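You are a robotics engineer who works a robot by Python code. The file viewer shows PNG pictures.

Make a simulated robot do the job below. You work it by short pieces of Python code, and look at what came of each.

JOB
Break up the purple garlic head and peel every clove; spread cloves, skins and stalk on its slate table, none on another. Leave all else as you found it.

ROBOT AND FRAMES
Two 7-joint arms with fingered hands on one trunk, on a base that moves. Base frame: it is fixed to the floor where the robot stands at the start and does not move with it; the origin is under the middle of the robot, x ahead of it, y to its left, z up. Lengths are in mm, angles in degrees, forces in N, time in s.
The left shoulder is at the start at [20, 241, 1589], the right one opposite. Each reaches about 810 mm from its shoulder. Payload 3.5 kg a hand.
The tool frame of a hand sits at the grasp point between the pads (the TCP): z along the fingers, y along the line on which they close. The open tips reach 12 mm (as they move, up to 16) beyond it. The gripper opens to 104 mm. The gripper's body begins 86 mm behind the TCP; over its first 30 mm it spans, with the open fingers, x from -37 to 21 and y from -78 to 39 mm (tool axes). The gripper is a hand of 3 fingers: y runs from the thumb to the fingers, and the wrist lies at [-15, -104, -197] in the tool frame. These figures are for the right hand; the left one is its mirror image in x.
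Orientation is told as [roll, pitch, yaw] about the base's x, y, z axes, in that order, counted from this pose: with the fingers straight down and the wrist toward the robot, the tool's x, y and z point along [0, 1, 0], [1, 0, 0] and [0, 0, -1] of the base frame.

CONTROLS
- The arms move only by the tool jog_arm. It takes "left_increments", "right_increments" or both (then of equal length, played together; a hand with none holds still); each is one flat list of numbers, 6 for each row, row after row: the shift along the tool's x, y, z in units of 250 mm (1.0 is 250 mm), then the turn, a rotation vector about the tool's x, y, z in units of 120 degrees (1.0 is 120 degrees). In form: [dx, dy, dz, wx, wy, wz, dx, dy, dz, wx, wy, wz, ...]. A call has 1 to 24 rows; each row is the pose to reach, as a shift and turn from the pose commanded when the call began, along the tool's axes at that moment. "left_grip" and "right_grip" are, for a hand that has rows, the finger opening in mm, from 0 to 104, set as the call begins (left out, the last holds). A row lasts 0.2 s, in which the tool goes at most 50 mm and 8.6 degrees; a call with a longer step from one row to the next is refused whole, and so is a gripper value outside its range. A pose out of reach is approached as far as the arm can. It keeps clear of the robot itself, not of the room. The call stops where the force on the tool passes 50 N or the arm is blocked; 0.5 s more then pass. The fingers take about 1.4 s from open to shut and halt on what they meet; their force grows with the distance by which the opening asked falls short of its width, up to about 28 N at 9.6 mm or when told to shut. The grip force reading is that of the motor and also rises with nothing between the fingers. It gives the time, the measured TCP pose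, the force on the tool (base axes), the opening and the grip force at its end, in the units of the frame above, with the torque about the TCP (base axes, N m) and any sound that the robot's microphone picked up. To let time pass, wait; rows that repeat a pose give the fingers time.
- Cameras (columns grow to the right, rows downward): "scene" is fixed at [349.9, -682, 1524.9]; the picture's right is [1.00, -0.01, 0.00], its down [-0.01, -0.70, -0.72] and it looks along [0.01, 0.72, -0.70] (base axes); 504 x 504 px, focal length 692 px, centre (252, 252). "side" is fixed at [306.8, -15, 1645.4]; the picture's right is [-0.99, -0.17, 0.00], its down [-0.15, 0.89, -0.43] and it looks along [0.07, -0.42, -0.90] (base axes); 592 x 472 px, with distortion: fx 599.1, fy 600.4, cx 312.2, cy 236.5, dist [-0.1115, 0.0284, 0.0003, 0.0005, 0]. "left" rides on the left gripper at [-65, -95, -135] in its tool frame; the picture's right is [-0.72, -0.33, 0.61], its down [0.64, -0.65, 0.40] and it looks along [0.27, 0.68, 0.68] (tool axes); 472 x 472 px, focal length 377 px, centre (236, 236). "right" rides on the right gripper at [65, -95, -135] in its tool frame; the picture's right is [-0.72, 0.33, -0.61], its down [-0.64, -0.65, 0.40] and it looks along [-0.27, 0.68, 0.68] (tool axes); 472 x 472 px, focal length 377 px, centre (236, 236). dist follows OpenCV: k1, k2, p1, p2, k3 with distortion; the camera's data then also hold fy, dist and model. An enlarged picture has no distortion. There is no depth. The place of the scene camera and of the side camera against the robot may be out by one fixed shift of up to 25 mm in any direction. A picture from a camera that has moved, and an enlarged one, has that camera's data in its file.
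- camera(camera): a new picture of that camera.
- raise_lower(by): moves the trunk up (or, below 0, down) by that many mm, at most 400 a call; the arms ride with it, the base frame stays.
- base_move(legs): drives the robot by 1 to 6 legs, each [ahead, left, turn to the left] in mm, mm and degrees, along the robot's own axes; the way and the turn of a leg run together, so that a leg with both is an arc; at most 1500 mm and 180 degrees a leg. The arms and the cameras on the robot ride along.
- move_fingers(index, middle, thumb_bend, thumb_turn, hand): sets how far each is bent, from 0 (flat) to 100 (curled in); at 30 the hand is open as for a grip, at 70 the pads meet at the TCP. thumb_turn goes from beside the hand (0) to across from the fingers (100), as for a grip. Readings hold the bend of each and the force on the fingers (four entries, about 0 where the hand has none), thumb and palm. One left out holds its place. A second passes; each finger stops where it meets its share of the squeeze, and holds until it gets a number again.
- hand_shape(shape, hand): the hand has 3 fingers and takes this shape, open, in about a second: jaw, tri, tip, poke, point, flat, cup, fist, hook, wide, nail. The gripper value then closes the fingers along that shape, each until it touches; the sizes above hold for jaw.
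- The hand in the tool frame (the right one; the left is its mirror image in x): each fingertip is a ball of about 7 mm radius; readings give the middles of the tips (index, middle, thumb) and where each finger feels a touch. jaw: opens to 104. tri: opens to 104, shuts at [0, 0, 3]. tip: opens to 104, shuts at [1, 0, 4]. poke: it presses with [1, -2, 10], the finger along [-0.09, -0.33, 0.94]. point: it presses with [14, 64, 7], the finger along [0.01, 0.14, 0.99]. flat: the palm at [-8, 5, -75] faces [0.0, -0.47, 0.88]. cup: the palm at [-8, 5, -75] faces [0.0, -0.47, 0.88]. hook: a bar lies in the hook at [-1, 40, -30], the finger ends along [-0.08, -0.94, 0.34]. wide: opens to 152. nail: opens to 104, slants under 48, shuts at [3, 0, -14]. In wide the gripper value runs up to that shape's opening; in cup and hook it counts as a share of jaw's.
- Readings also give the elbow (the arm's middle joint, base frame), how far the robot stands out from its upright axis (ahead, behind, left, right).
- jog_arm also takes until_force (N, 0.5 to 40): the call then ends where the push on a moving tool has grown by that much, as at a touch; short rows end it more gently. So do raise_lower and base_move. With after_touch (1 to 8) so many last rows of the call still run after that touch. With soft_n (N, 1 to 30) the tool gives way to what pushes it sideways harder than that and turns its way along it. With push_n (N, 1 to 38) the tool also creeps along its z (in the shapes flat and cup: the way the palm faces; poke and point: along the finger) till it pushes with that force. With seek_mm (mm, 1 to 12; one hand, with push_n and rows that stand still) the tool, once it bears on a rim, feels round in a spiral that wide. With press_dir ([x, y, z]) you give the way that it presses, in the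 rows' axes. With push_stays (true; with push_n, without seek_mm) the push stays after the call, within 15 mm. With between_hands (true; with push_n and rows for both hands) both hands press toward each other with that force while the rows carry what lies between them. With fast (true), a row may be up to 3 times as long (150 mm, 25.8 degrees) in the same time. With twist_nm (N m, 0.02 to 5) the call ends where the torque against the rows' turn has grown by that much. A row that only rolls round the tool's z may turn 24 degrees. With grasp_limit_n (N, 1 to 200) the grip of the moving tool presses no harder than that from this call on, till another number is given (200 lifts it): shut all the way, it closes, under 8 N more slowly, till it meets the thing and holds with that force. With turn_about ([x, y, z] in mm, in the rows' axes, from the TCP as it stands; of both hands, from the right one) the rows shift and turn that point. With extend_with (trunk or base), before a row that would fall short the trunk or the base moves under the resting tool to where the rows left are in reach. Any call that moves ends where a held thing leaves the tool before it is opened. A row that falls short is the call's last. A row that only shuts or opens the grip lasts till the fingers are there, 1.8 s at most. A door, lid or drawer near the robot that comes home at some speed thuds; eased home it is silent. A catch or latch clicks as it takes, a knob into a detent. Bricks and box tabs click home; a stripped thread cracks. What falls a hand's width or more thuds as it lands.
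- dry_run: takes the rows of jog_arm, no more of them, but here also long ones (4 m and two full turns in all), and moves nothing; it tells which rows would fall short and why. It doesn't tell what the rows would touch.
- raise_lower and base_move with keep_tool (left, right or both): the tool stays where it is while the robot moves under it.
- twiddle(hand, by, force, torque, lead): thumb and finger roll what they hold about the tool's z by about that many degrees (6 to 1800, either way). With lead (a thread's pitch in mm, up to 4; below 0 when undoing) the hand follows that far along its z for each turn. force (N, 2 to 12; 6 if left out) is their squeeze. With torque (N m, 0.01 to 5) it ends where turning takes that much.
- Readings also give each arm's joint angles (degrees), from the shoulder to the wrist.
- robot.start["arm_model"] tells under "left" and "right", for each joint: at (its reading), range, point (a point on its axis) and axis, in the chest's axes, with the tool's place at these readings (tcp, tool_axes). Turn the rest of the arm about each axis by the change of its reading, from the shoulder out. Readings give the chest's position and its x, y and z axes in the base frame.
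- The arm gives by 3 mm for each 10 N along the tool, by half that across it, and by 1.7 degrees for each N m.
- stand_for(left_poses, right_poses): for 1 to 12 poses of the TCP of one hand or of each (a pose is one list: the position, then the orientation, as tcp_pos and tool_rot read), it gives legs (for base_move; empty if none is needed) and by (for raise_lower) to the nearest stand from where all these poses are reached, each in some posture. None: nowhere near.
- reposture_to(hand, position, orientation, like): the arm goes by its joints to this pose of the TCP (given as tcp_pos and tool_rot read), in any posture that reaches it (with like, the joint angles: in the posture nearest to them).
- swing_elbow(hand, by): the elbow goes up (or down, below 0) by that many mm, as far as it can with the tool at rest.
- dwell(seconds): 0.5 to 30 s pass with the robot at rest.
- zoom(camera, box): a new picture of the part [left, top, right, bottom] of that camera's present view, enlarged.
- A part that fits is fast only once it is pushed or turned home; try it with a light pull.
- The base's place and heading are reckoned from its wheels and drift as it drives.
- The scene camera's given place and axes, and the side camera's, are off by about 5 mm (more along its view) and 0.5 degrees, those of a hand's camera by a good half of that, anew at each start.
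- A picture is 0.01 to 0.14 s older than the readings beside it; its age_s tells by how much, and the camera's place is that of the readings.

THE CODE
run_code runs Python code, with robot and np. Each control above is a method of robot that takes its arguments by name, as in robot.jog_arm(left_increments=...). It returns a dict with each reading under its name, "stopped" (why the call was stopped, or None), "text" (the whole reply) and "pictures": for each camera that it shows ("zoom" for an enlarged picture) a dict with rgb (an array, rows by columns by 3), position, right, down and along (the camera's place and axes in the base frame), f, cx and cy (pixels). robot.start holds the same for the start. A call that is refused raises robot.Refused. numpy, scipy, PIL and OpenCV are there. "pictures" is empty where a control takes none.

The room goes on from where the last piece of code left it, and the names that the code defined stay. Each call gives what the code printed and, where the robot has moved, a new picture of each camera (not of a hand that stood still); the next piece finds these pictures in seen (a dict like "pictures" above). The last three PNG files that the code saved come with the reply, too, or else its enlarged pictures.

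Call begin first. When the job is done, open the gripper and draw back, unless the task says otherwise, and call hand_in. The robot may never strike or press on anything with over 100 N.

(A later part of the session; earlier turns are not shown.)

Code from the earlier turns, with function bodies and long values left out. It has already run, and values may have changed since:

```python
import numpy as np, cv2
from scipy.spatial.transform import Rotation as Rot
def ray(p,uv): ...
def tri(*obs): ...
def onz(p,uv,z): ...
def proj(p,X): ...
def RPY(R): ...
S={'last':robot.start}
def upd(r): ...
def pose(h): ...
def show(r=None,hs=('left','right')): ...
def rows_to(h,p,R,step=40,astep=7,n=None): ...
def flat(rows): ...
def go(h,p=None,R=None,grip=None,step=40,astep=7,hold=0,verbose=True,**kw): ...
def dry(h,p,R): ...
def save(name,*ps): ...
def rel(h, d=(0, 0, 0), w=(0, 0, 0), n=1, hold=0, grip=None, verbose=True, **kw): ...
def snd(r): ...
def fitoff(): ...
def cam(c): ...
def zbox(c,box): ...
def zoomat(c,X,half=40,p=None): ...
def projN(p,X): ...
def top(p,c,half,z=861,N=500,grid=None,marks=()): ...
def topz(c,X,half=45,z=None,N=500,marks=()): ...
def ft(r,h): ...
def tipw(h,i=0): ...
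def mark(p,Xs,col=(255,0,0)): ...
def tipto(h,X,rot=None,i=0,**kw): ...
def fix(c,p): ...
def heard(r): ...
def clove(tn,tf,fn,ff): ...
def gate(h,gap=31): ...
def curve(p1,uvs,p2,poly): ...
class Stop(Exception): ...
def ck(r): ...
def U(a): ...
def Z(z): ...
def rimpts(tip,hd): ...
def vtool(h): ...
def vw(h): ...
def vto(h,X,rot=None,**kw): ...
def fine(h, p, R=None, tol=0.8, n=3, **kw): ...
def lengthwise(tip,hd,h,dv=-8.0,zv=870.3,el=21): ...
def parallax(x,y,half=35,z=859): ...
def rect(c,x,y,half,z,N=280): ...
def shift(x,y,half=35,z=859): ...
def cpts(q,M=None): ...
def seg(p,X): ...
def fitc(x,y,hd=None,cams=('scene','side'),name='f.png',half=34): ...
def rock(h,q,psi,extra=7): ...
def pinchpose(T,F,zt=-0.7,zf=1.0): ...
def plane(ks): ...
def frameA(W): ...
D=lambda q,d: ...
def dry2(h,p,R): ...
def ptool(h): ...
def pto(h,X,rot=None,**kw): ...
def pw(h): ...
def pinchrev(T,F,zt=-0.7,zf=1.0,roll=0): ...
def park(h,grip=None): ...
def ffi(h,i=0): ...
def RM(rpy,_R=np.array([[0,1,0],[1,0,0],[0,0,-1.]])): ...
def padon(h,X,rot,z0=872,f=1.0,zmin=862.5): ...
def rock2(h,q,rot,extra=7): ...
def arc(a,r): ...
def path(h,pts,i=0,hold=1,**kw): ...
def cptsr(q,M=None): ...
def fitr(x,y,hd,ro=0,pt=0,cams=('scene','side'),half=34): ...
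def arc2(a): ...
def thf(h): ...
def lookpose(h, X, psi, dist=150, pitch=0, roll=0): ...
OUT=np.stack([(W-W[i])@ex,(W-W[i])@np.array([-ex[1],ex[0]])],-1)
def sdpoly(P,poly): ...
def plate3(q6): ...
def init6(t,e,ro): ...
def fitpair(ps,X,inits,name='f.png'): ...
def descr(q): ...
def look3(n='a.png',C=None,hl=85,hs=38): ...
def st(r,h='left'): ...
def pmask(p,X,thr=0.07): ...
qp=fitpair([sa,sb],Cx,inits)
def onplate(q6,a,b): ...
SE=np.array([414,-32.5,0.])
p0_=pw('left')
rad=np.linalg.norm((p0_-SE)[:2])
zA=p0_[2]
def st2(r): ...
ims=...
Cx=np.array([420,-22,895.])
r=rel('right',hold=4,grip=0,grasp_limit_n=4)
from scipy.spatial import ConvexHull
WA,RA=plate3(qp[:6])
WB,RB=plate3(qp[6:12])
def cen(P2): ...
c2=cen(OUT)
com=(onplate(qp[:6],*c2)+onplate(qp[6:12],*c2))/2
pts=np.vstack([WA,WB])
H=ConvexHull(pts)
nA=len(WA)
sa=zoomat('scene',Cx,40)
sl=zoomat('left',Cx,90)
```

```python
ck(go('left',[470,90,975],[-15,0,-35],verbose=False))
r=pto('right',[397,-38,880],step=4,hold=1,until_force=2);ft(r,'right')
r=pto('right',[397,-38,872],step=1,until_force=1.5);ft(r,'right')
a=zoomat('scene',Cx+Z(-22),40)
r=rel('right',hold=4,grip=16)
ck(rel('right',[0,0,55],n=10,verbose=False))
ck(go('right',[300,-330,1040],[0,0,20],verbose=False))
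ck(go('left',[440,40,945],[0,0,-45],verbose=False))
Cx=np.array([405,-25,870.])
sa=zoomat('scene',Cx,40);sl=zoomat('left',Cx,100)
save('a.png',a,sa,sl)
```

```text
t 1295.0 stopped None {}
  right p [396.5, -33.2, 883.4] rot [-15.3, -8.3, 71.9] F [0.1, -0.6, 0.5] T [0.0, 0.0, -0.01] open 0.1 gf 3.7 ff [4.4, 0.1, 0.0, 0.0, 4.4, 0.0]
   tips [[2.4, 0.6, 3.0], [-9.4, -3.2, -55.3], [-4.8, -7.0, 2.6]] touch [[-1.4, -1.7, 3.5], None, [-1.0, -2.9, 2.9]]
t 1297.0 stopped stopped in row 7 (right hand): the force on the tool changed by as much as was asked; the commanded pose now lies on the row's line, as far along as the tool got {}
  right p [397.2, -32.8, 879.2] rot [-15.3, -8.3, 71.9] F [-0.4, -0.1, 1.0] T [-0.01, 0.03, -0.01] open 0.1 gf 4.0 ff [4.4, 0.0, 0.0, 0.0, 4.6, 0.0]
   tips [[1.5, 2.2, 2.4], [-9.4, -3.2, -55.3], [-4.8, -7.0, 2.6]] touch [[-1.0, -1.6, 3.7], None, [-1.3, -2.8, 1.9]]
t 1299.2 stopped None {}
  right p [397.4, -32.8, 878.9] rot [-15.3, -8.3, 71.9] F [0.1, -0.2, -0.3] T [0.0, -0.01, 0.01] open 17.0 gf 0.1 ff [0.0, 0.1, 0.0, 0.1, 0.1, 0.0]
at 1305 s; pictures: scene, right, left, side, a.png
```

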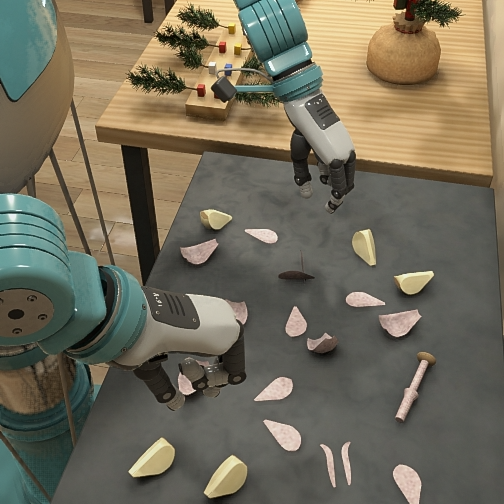

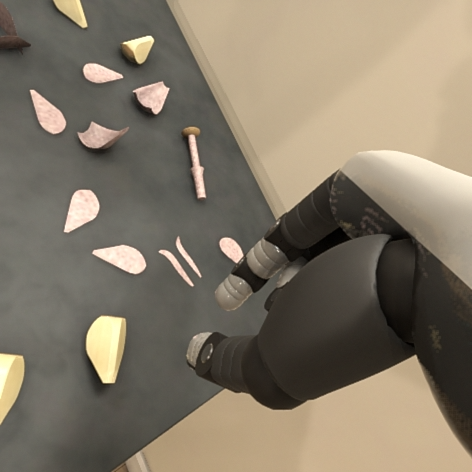

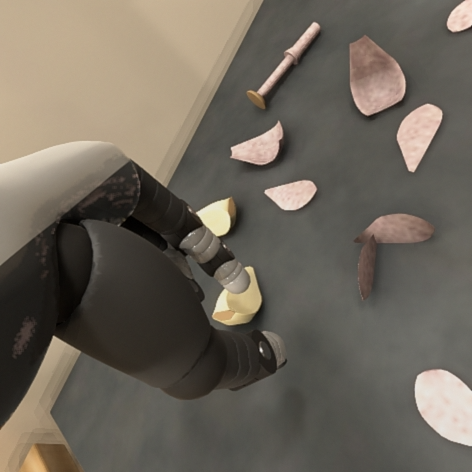

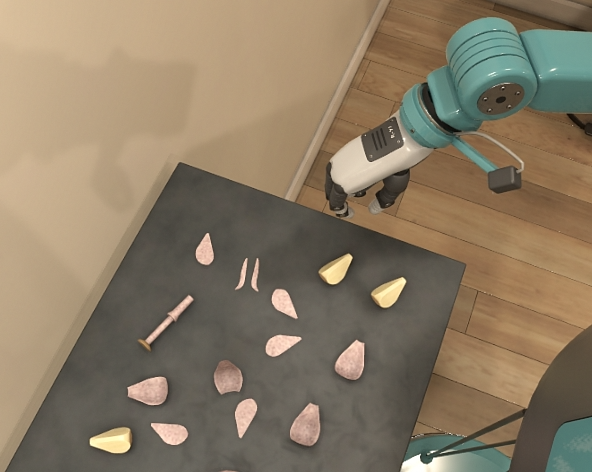

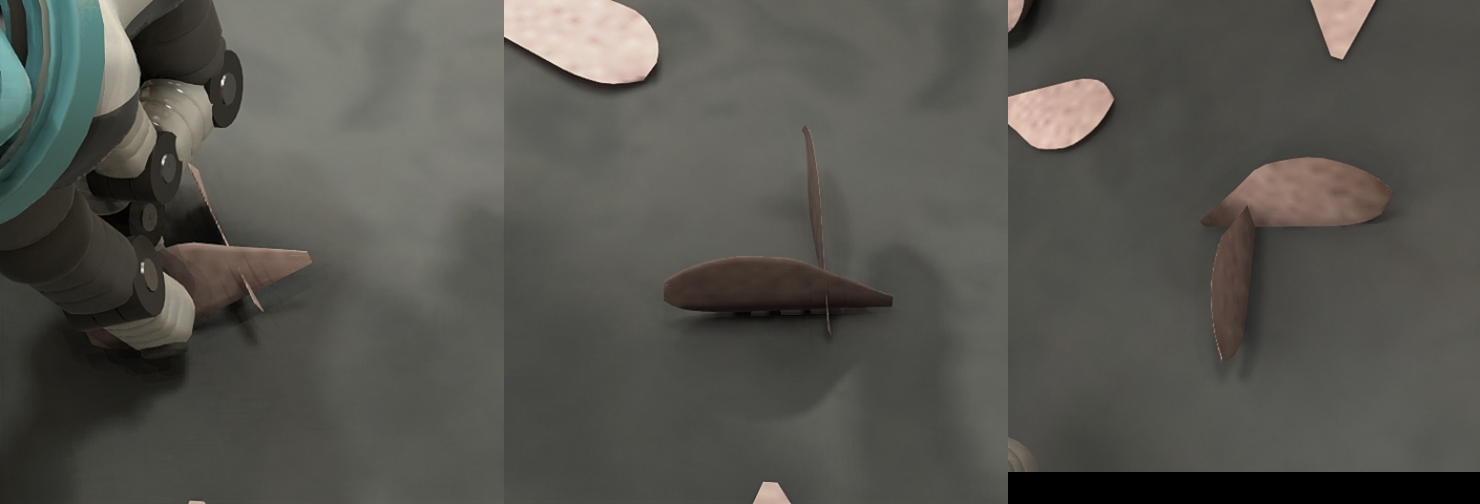

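```python
def rigid(q,Rg,c_old,c_new):
    o=q[:12].copy()
    for j in(0,6):
        o[j:j+3]=Rg@(q[j:j+3]-c_old)+c_new;o[j+3:j+6]=Rot.from_matrix(Rg@Rot.from_rotvec(q[j+3:j+6]).as_matrix()).as_rotvec()
    return o
Bt=tri((sa,(388,301)),(sl,(194,223)));print(Bt,tri((sa,(302,128)),(sl,(213,358))))
qp_old=qp.copy()
inits=[rigid(qp,Rot.from_euler('z',a,degrees=True).as_matrix(),qp[6:9],Bt[0]) for a in(18,22)]
qp=fitpair([sa,sl],Cx,inits)
```

```text
(array([433.8, -31.5, 863.5]), array([1.3, 1.3])) (array([417.1,   8.5, 874.9]), array([0.7, 0.7]))
rms 0.57 offs [-1.5 -1.1]
P tip [418.4 -40.4 866.5] ex [-0.04, 0.98, 0.17] ey [0.04, 0.17, -0.98] n [-1.0, -0.03, -0.05] zmin 862.1 zmax 887.7 cross at 8.5 [418.1 -32.1 867.9] seam in plate [-0.19, -0.98, -0.0]
Q tip [433.7 -29.5 863. ] ex [-0.97, -0.12, 0.22] ey [-0.24, 0.34, -0.91] n [0.04, -0.93, -0.36] zmin 860.8 zmax 884.7 cross at 16.1 [418.1 -31.5 866.4] seam in plate [0.28, -0.96, -0.0]
seam dir [-0.03, -0.36, 0.93] angle 89.65261798058758
at 1305 s; pictures: f.png
```

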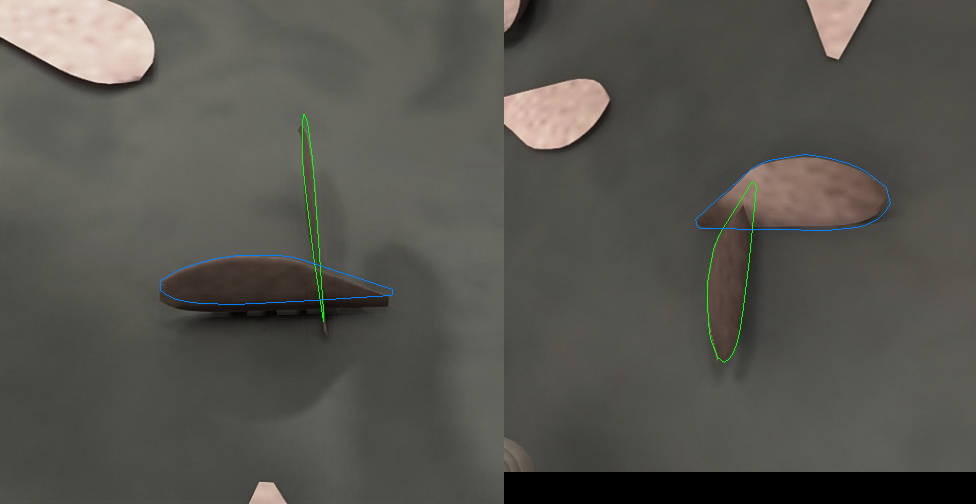

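```python
XA=np.array([417,-6,872.]);rotL=[-50,0,1]
rel('left',hold=4,grip=16,grasp_limit_n=200,verbose=False)
ck(pto('left',XA+[0,25,50],rotL,verbose=False))
ck(pto('left',XA+[0,12,20],rotL,step=6,hold=1,until_force=2,verbose=False))
e=XA+[0,12,20]-pw('left');print(e);rel('left',e,hold=1,verbose=False)
r=ck(pto('left',XA+Z(1),rotL,step=3,hold=1,until_force=2));print(tipw('left',0),tipw('left',1),tipw('left',2))
save('a.png',zoomat('left',XA,110),zoomat('scene',XA,45),zoomat('right',XA,45))
```

```text
[ 0.4  0.9 -0.2]
t 1313.6 stopped None {}
  left p [419.2, -2.9, 875.9] rot [-49.9, -0.1, 0.7] F [-0.5, 1.3, 1.2] T [0.02, 0.05, -0.01] open 14.9 gf 0.2 ff [0.1, 0.0, 0.0, 0.1, 0.0, 0.1]
[433.3  -5.9 873.3] [414.5  38.7 899.4] [403.9  -4.8 873.9]
at 1314 s; pictures: scene, left, side, a.png
```

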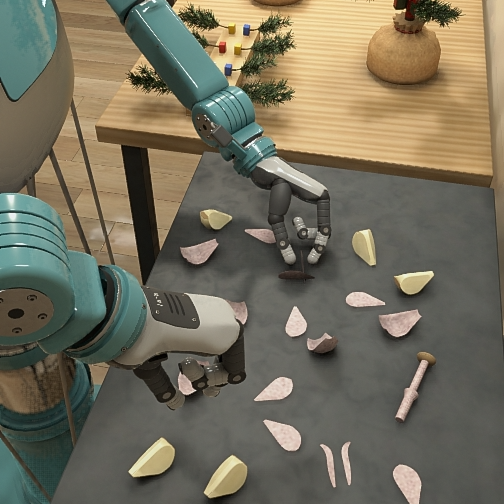

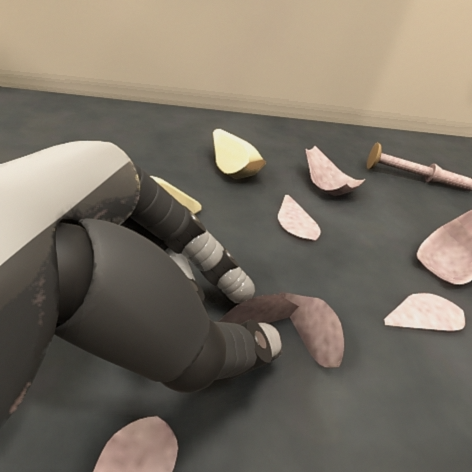

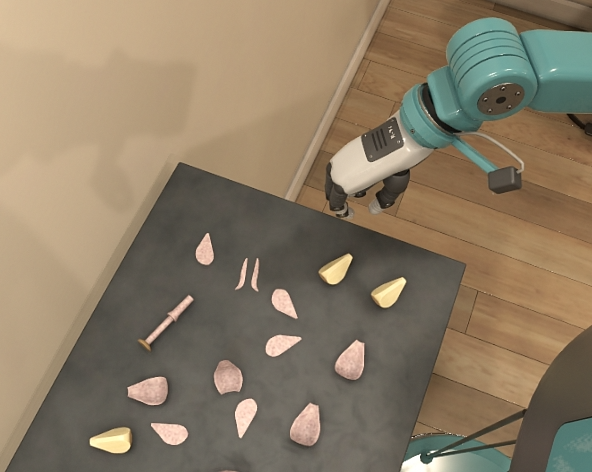

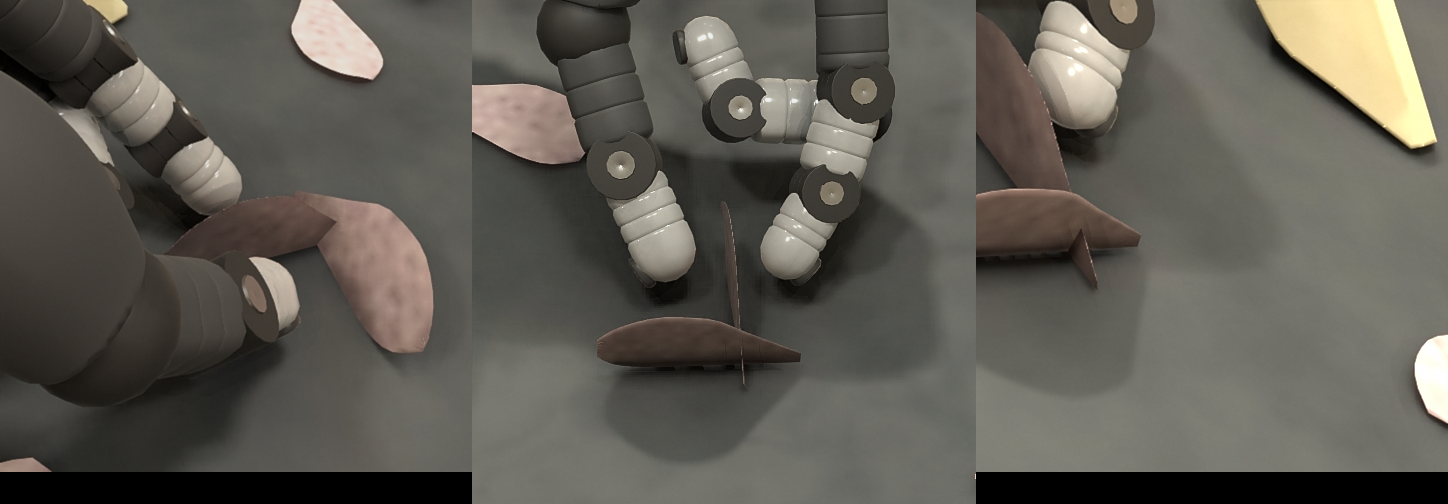

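```python
r=rel('left',hold=5,grip=0,grasp_limit_n=3);ft(r,'left')
ck(pto('left',[418,-12,904],rotL,step=5,hold=1,verbose=False))
r=ck(pto('left',[418,-22,904],[19,-8,1],step=5,astep=5,hold=2));ft(r,'left')
Cx=np.array([415,-25,880.])
ck(go('right',[420,-190,985],[0,0,45],verbose=False))
save('a.png',zoomat('left',Cx,110),zoomat('scene',Cx,45),zoomat('right',Cx,70))
```

```text
t 1315.4 stopped None {}
  left p [419.2, -2.7, 876.0] rot [-49.9, -0.1, 0.7] F [-0.4, 0.2, -0.7] T [-0.03, 0.0, 0.02] open 0.0 gf 3.2 ff [5.2, 0.0, 0.0, 0.1, 5.3, 0.1]
   tips [[-2.2, 3.0, 3.6], [8.3, -3.7, -52.9], [-0.5, -7.5, 2.6]] touch [[-0.6, -0.6, 3.0], None, [-0.1, -2.4, 4.1]]
t 1321.3 stopped None {}
  left p [420.8, -22.5, 907.5] rot [19.0, -7.8, 1.0] F [-0.5, 0.2, -0.3] T [0.04, 0.0, 0.01] open 0.0 gf 2.4 ff [5.2, 0.0, 0.1, 0.0, 5.3, 0.0]
   tips [[-2.2, 3.0, 3.6], [8.3, -3.7, -52.9], [-0.4, -6.9, 4.0]] touch [[-1.9, -0.3, 3.9], None, [-1.3, -1.4, 4.7]]
at 1323 s; pictures: scene, right, left, side, a.png
```

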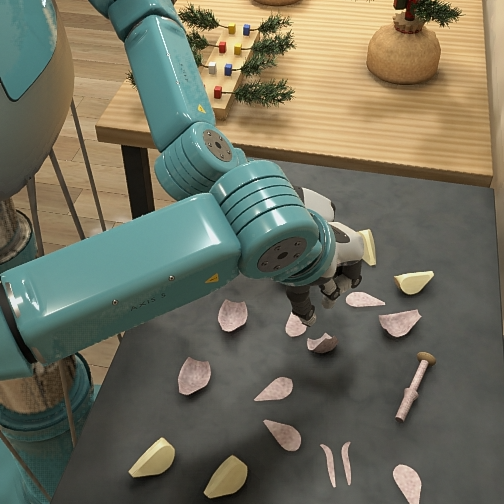

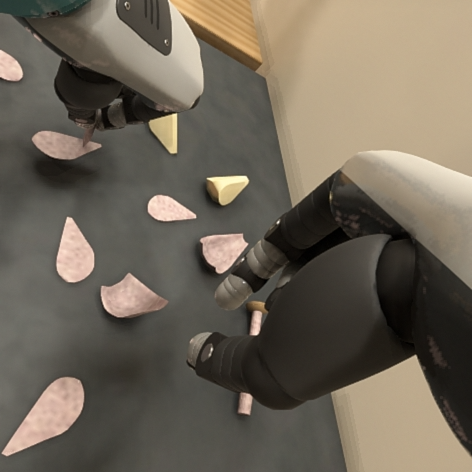

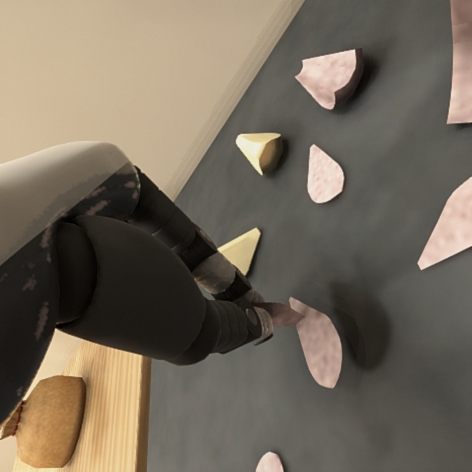

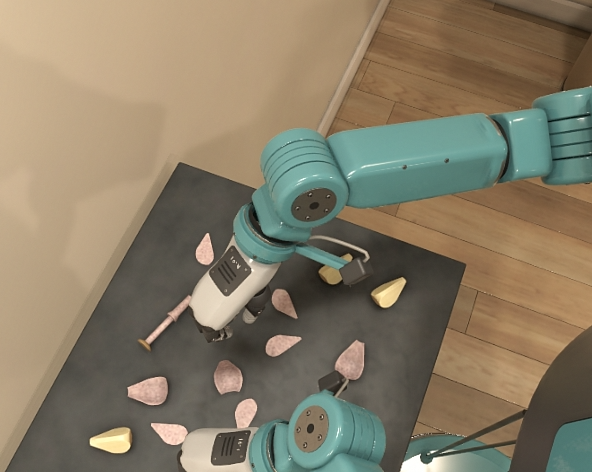

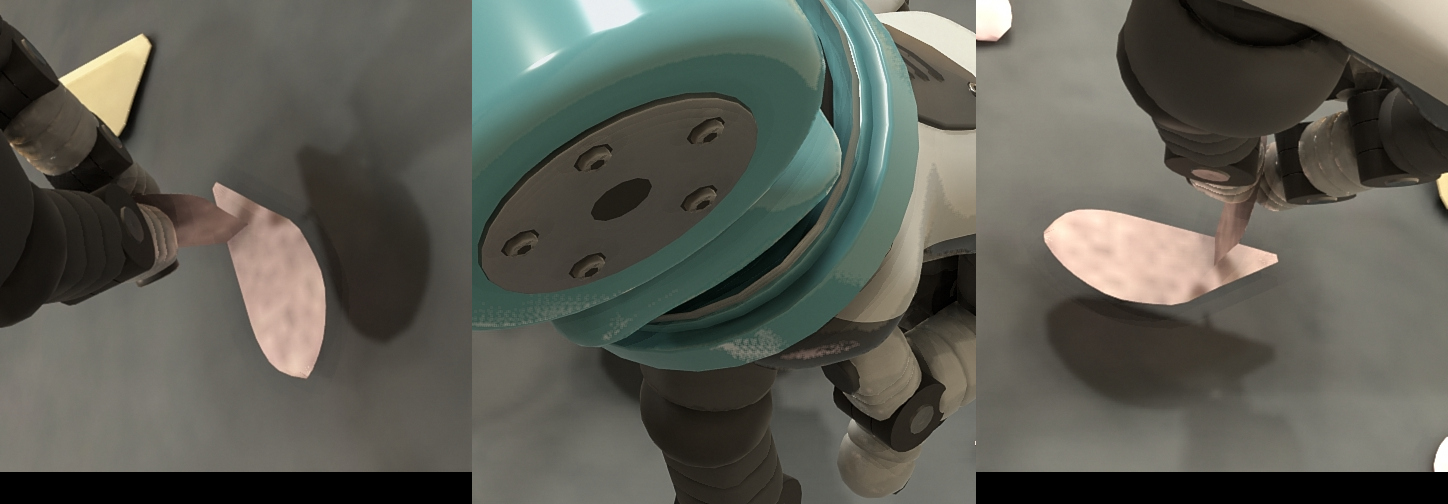

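```python
sr0=zoomat('right',Cx,70)
ck(go('right',[310,-330,1010],[0,0,28],verbose=False))
sa=zoomat('scene',Cx,45);sl=zoomat('left',Cx,110);sr=zoomat('right',Cx,45)
print('B tip',tri((sr0,(301,258)),(sl,(217,186))),'B end',tri((sr0,(70,236)),(sl,(305,376))),'B corner',tri((sr0,(195,305)),(sl,(324,285))),pw('left'))
save('a.png',sa,sl,sr)
```

```text
B tip (array([428.5, -27.6, 881.1]), array([1.3, 1.3])) B end (array([376.5, -36.2, 887.8]), array([1.3, 1.3])) B corner (array([419.5, -12.3, 837.5]), array([2.8, 2.8])) [419.5 -22.9 903.7]
at 1324 s; pictures: scene, right, side, a.png
```

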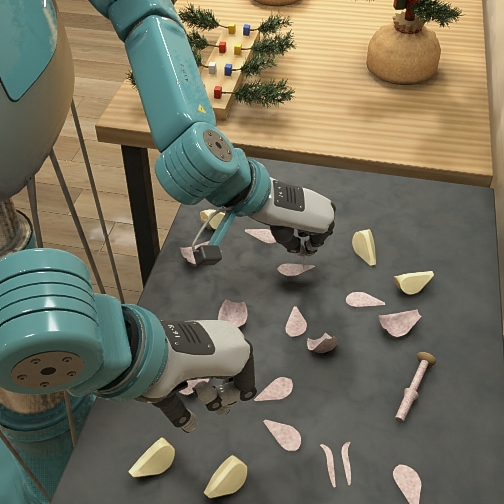

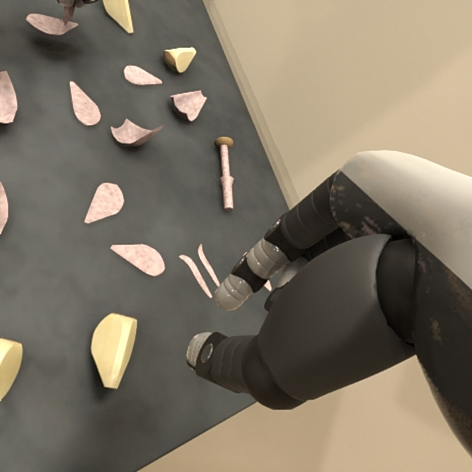

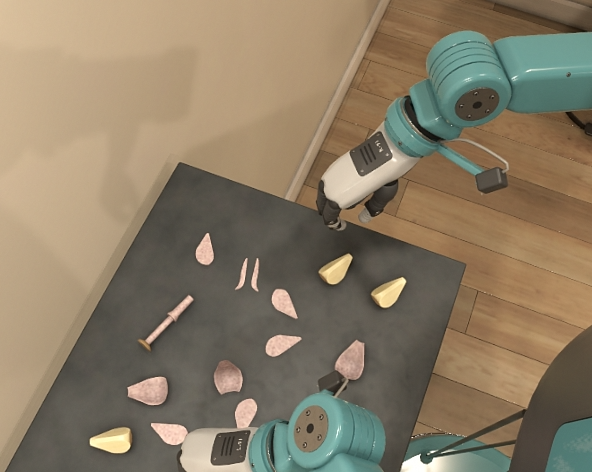

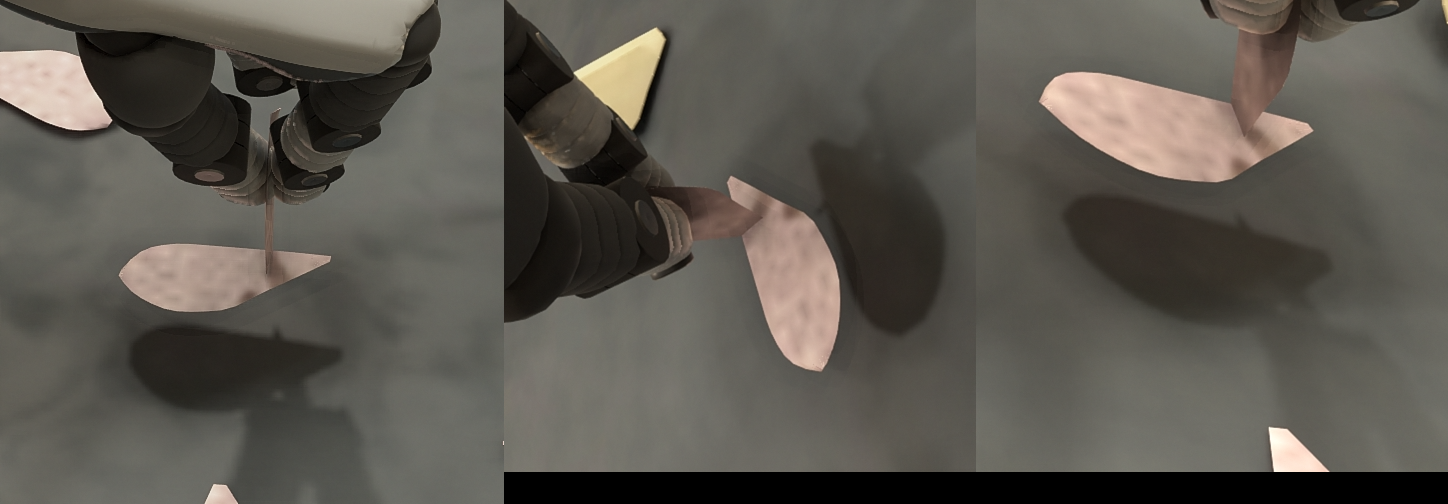

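```python
ck(pto('left',[414,-22,902],[17,-17,1],step=3,astep=3,hold=1,verbose=False))
r=pto('left',[414,-22,890],step=0.8,until_force=1.5);ft(r,'left');print(pw('left'))
Cx=np.array([410,-27,872.])
sa=zoomat('scene',Cx,38);sl=zoomat('left',Cx,100);sr=zoomat('right',Cx,45)
save('a.png',sa,sl,sr)
```

```text
t 1328.1 stopped stopped in row 10 (left hand): the force on the tool changed by as much as was asked; the commanded pose now lies on the row's line, as far along as the tool got {}
  left p [413.6, -19.9, 898.4] rot [16.9, -17.0, 1.0] F [-0.5, 0.7, 0.8] T [-0.02, 0.01, -0.01] open 0.0 gf 3.1 ff [4.7, 0.1, 0.1, 0.0, 4.5, 0.0]
   tips [[-1.2, 4.6, 3.9], [8.3, -3.7, -52.9], [-0.6, -5.8, 2.0]] touch [[-1.2, 0.1, 3.3], None, [0.0, 0.4, 4.0]]
[413.9 -19.9 895.3]
at 1328 s; pictures: scene, left, side, a.png
```

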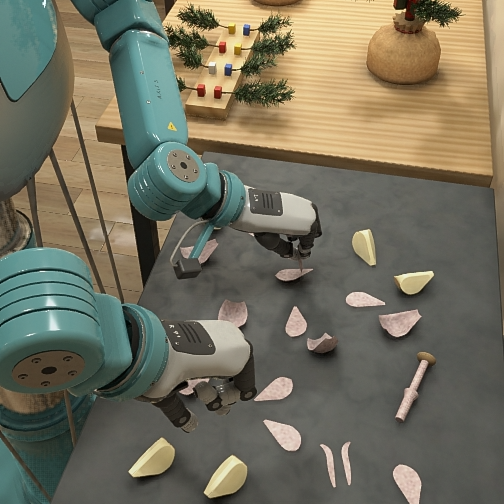

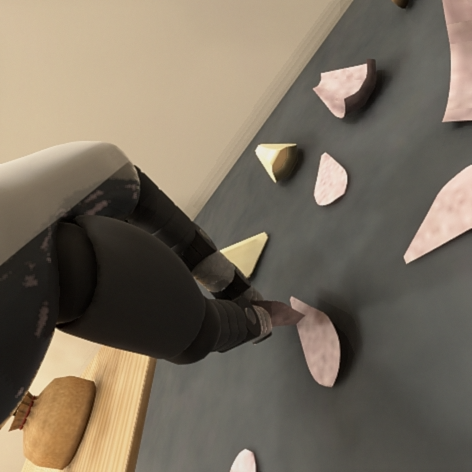

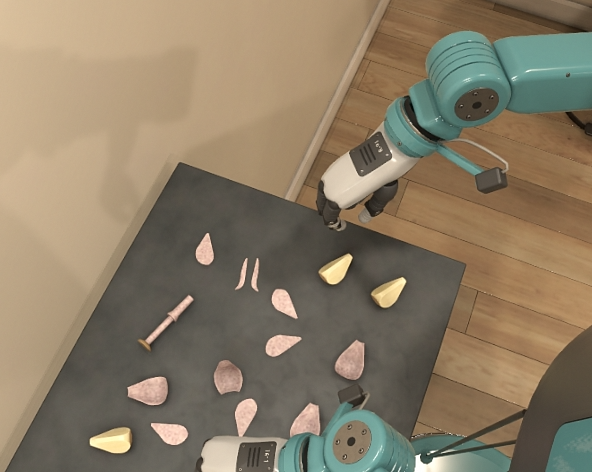

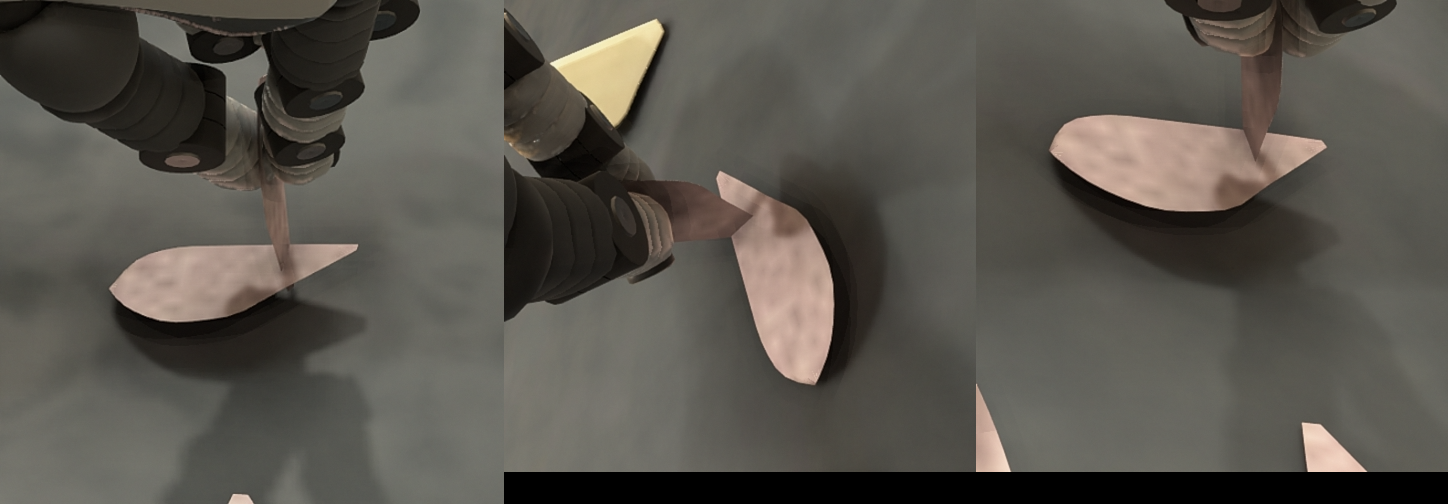

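```python
import inspect
Cx=np.array([410,-27,872.])
a=zoomat('scene',Cx,42);b=zoomat('right',Cx,45);c=zoomat('left',Cx,110)
save('a.png',a,b);save('b.png',c);save('c.png',cam('scene'),cam('side'))
```

```text
at 1328 s; pictures: a.png, b.png, c.png
```

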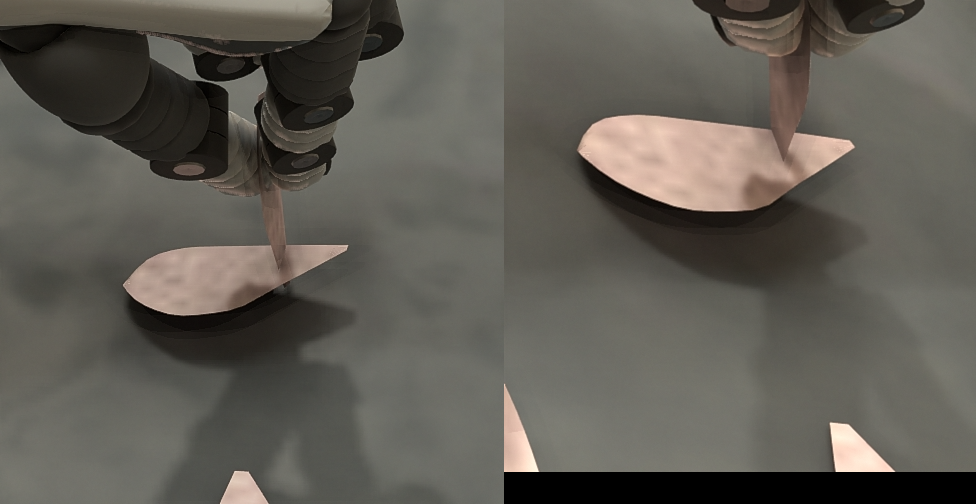

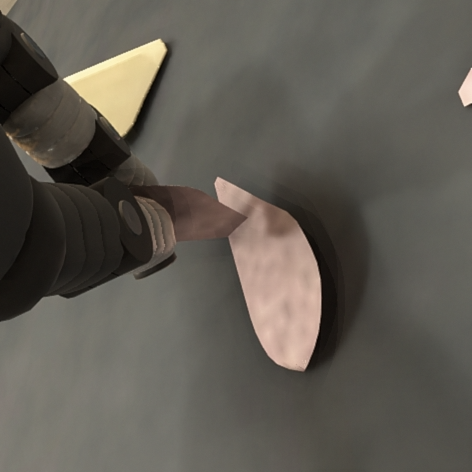

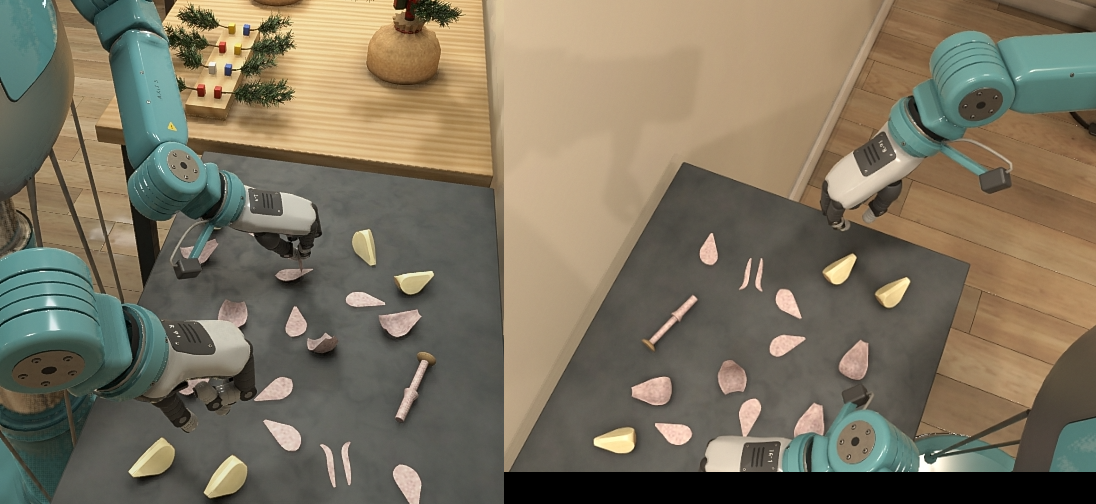

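```python
print(pw('left'),tipw('left',0),tipw('left',2))
r=rel('left',(0,0,0),n=1,hold=2,grip=0,grasp_limit_n=1,verbose=False);st(r)
r=pto('left',[415.5,-23,886],[10,-12,1],step=1.5,astep=1.2,hold=1,until_force=8,verbose=False);st(r)
a=zoomat('scene',Cx,42);b=zoomat('right',Cx,45);c=zoomat('left',Cx,110)
save('a.png',a,b,c)
```

```text
[413.9 -19.9 895.3] [419.2 -19.8 895.8] [408.7 -20.  894.7]
[414.5 -19.5 894.6] F [-0.3, -0.5, 0.3] ff 2.3 2.4 open 0.0 None 
[415.8 -23.6 886.7] F [0.2, 0.5, 2.6] ff 2.3 2.1 open 0.0 None
at 1332 s; pictures: scene, left, side, a.png
```

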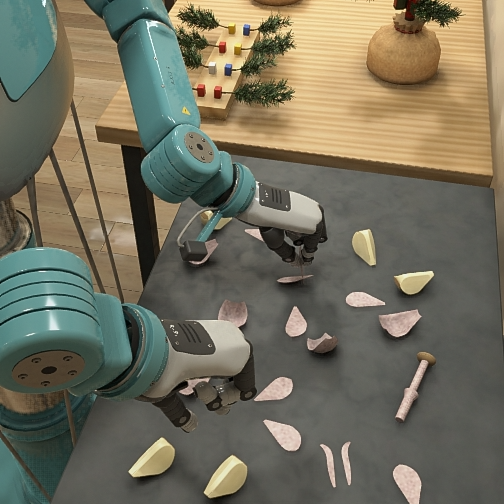

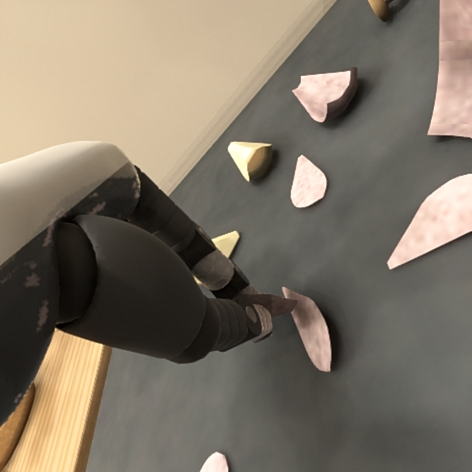

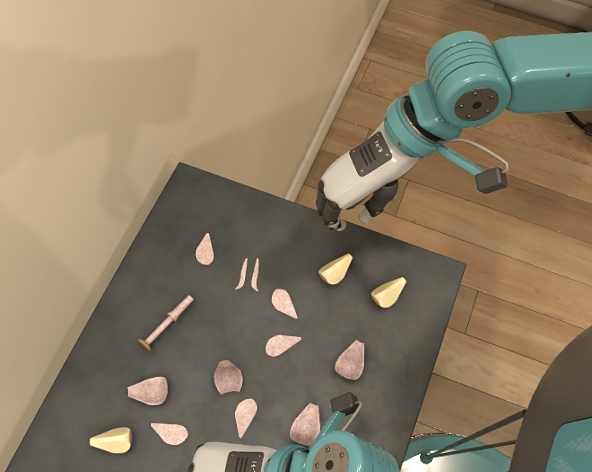

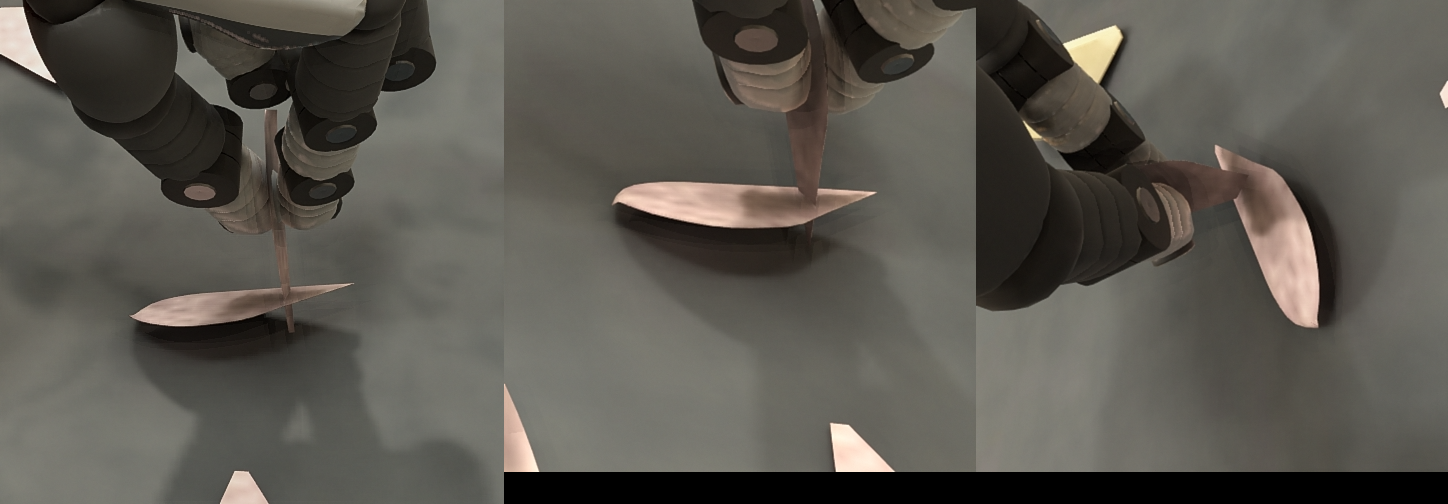

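```python
import types
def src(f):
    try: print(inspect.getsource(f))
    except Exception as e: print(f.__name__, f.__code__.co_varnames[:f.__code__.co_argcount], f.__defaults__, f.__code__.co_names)
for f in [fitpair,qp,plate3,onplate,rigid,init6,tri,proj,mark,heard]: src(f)
print(np.round(OUT,1))
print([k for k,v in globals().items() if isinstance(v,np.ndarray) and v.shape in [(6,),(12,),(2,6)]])
```

```text
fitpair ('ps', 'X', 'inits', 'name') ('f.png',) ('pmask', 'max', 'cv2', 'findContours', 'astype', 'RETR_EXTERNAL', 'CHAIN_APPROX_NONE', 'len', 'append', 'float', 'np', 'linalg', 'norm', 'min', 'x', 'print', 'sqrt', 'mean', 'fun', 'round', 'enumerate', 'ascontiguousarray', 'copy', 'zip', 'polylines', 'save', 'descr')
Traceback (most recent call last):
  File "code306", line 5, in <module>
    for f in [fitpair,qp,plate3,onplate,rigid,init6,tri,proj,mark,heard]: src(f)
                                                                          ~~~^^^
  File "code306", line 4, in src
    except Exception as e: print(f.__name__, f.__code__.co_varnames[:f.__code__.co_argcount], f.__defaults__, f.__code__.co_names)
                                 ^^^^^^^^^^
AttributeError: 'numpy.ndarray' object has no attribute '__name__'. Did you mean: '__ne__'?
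at 1332 s; pictures: none, as the robot has not moved
```

```python
print('Btip',tri((a,(353,284)),(b,(373,192)),(c,(240,148))))
print('Bend',tri((a,(131,316)),(b,(109,204)),(c,(342,326))))
print('entry',tri((a,(286,297)),(b,(306,203)),(c,(270,185))))
def onz(p,uv,z):
    o,d=ray(p,uv);return o+d*(z-o[2])/d[2]
print('Atip',onz(a,(292,332),859),onz(b,(306,245),859))
print(pw('left'),tipw('left',0),tipw('left',2))
save('a.png',mark(a,[tipw('left',0),tipw('left',2)]),mark(b,[tipw('left',0),tipw('left',2)]),mark(c,[tipw('left',0),tipw('left',2)]))
```

```text
Btip (array([431.5, -35.7, 871. ]), array([0.8, 1.6, 0.9]))
Bend (array([383. , -38.9, 864.2]), array([0.9, 1.3, 0.4]))
entry (array([416.6, -39.3, 870.4]), array([1. , 1.7, 0.8]))
Atip [418.1 -37.9 859. ] [421.6 -39.8 859. ]
[415.8 -23.6 886.7] [421.9 -23.4 886.1] [409.8 -23.7 887.2]
at 1332 s; pictures: a.png
```

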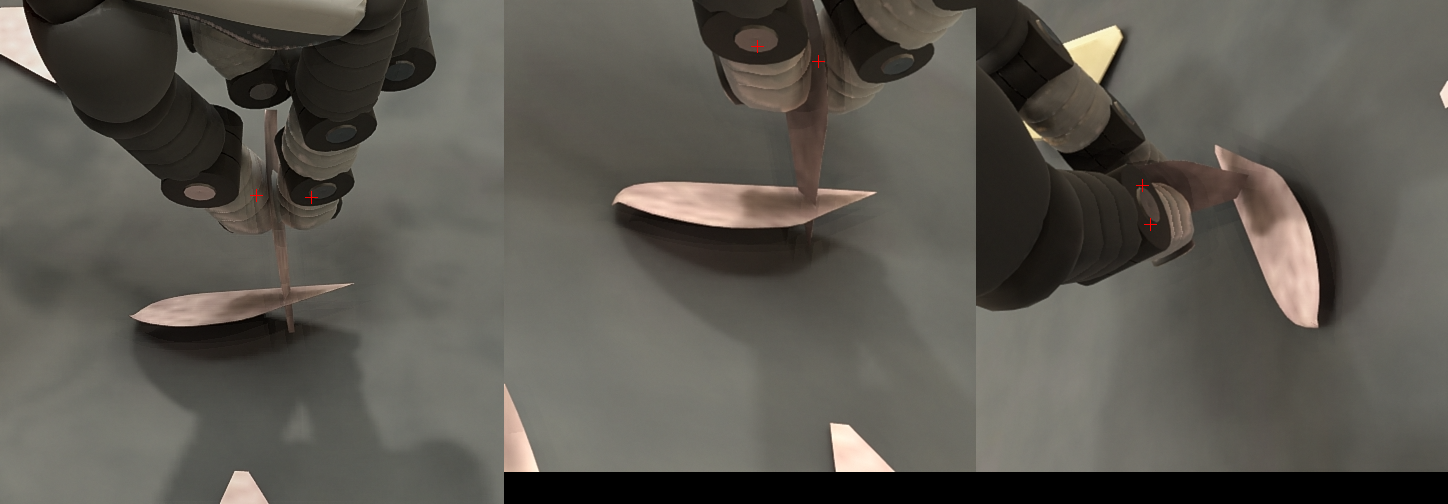

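```python
T0=np.array([418.5,-40,859.])
for ang,ro in[(22,14),(13,18),(4,22),(-2,24)]:
    X=T0+np.array([-2.2,31.6*np.sin(np.radians(ang)),31.6*np.cos(np.radians(ang))])
    r=pto('left',X,[ro,-12,1],step=1.5,astep=1.5,hold=0,verbose=False);st(r)
a=zoomat('scene',Cx+[0,-10,0],42);b=zoomat('right',Cx+[0,-10,0],45);c=zoomat('left',Cx+[0,-10,0],110)
save('a.png',a,b,c)
```

```text
[417.1 -28.9 888.6] F [-0.2, 0.8, 1.1] ff 2.2 2.1 open 0.0 None 
[415.3 -31.7 890.2] F [-0.2, 0.4, 0.6] ff 2.2 2.2 open 0.0 None 
[415.2 -35.6 890.6] F [1.1, -0.2, -0.4] ff 1.8 1.8 open 0.0 None 
[415.3 -35.4 890.5] F [-1.2, -0.6, 0.3] ff 1.8 1.8 open 0.0 None
at 1337 s; pictures: scene, left, side, a.png
```

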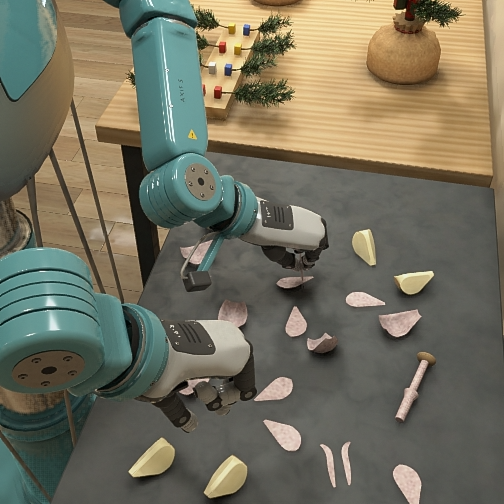

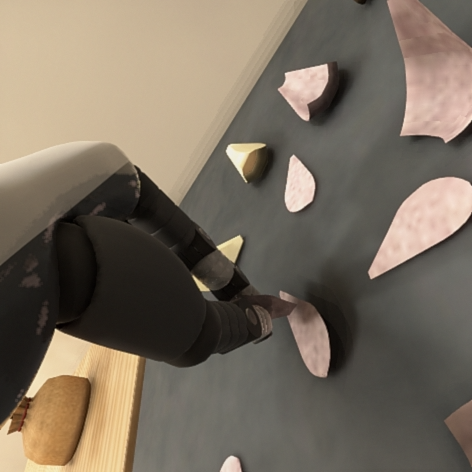

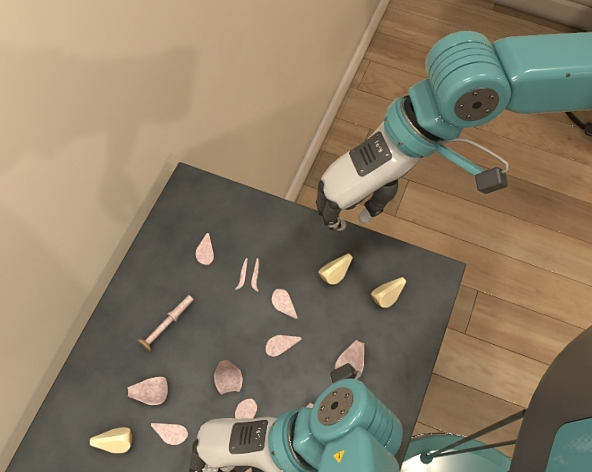

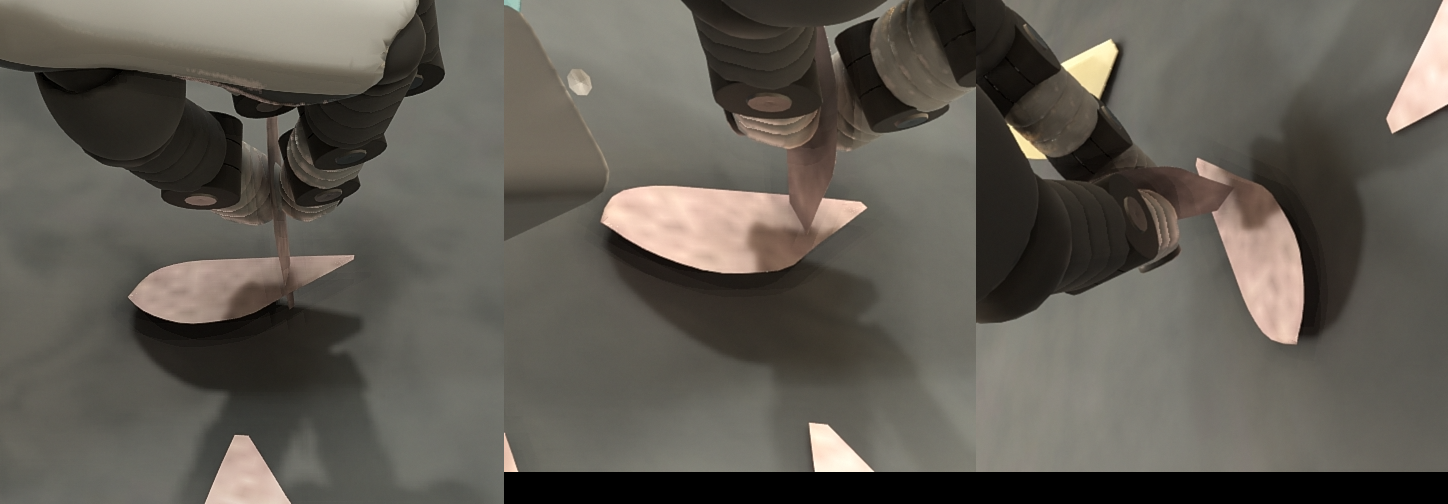

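```python
print(S['last']['text'])
```

```text
t: 1336.6
left_tcp_pos: [414.8, -36.0, 894.1]
left_tool_rot: [19.6, -11.9, 1.3]
left_wrist_force: [-1.2, -0.6, 0.3]
left_ft_torque: [0.02, 0.03, 0.0]
left_opening: 0.0
left_grip_force: 1.0
left_shape: tip
left_bend: [67.0, 94.0, 70.0, 100.0]
left_finger forces: [1.8, 0.0, 0.0, 0.0, 1.8, 0.0]
left_fingertips: [[-0.8, 5.4, 5.3], [9.4, -3.8, -48.9], [-0.6, -5.8, 2.0]]
left_touch: [[-0.9, 0.5, 3.8], -, [0.1, 0.4, 3.7]]
left_joint angles: [45.8, -16.5, -113.7, 46.4, 7.8, -79.2, 98.8]
left_elbow: [215.8, 129.7, 1222.6]
left hand out of reach, approached as far as the arm can: row 3 (row 3: the arm would meet the robot's body; short by 4.0 mm and 3.0 degrees)
right_tcp_pos: [310.1, -331.2, 1009.3]
right_tool_rot: [-0.5, -0.4, 28.2]
right_wrist_force: [0.4, 0.3, 0.2]
right_ft_torque: [-0.04, 0.02, 0.02]
right_opening: 17.0
right_grip_force: 0.1
right_shape: tip
right_bend: [63.0, 93.0, 63.0, 100.0]
right_finger forces: [0.0, 0.1, 0.0, 0.0, 0.0, 0.0]
right_fingertips: [[0.2, 14.3, 3.7], [-8.4, -2.7, -47.4], [0.0, -16.1, 3.2]]
right_joint angles: [-27.1, 44.0, 7.6, 121.4, 50.6, -53.5, -14.9]
right_elbow: [-50.1, -454.0, 1228.1]
left joints allow a turn about the tool's z of: [80.0, 0.0]
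trunk travel left (down, up): [-524.0, 230.0]
robot x, y, heading: [2.8, 1.3, 0.2]
stands out: [450.0, 240.0, 306.0, 526.0]
chest position: [6.3, 0.6, 1428.9]
chest axes: [[0.9999, 0.0, -0.0169], [0.0, 1.0, 0.0], [0.0169, 0.0, 0.9999]]
at 1337 s; pictures: none, as the robot has not moved
```

```python
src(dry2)
p,R=pose('left')
for yaw in(-10,-20,-30):
  for dy in (0,15):
    Rn=Rot.from_euler('z',yaw,degrees=True).as_matrix()@Rot.from_euler('x',12,degrees=True).as_matrix()@R
    print(yaw,dy,end=' ');print(dry2('left',p+[0,dy,3],Rn))
```

```text
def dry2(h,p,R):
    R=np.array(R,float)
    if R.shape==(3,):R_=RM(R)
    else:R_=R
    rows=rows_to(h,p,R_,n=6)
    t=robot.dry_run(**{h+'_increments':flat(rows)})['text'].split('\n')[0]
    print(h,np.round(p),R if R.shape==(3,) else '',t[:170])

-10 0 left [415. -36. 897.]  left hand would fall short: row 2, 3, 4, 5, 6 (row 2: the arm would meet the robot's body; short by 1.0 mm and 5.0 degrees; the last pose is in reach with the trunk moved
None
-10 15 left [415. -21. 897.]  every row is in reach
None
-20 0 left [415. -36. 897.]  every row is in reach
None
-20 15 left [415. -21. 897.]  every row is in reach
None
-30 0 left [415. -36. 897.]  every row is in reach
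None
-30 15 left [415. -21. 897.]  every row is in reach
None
at 1337 s; pictures: scene, side
```

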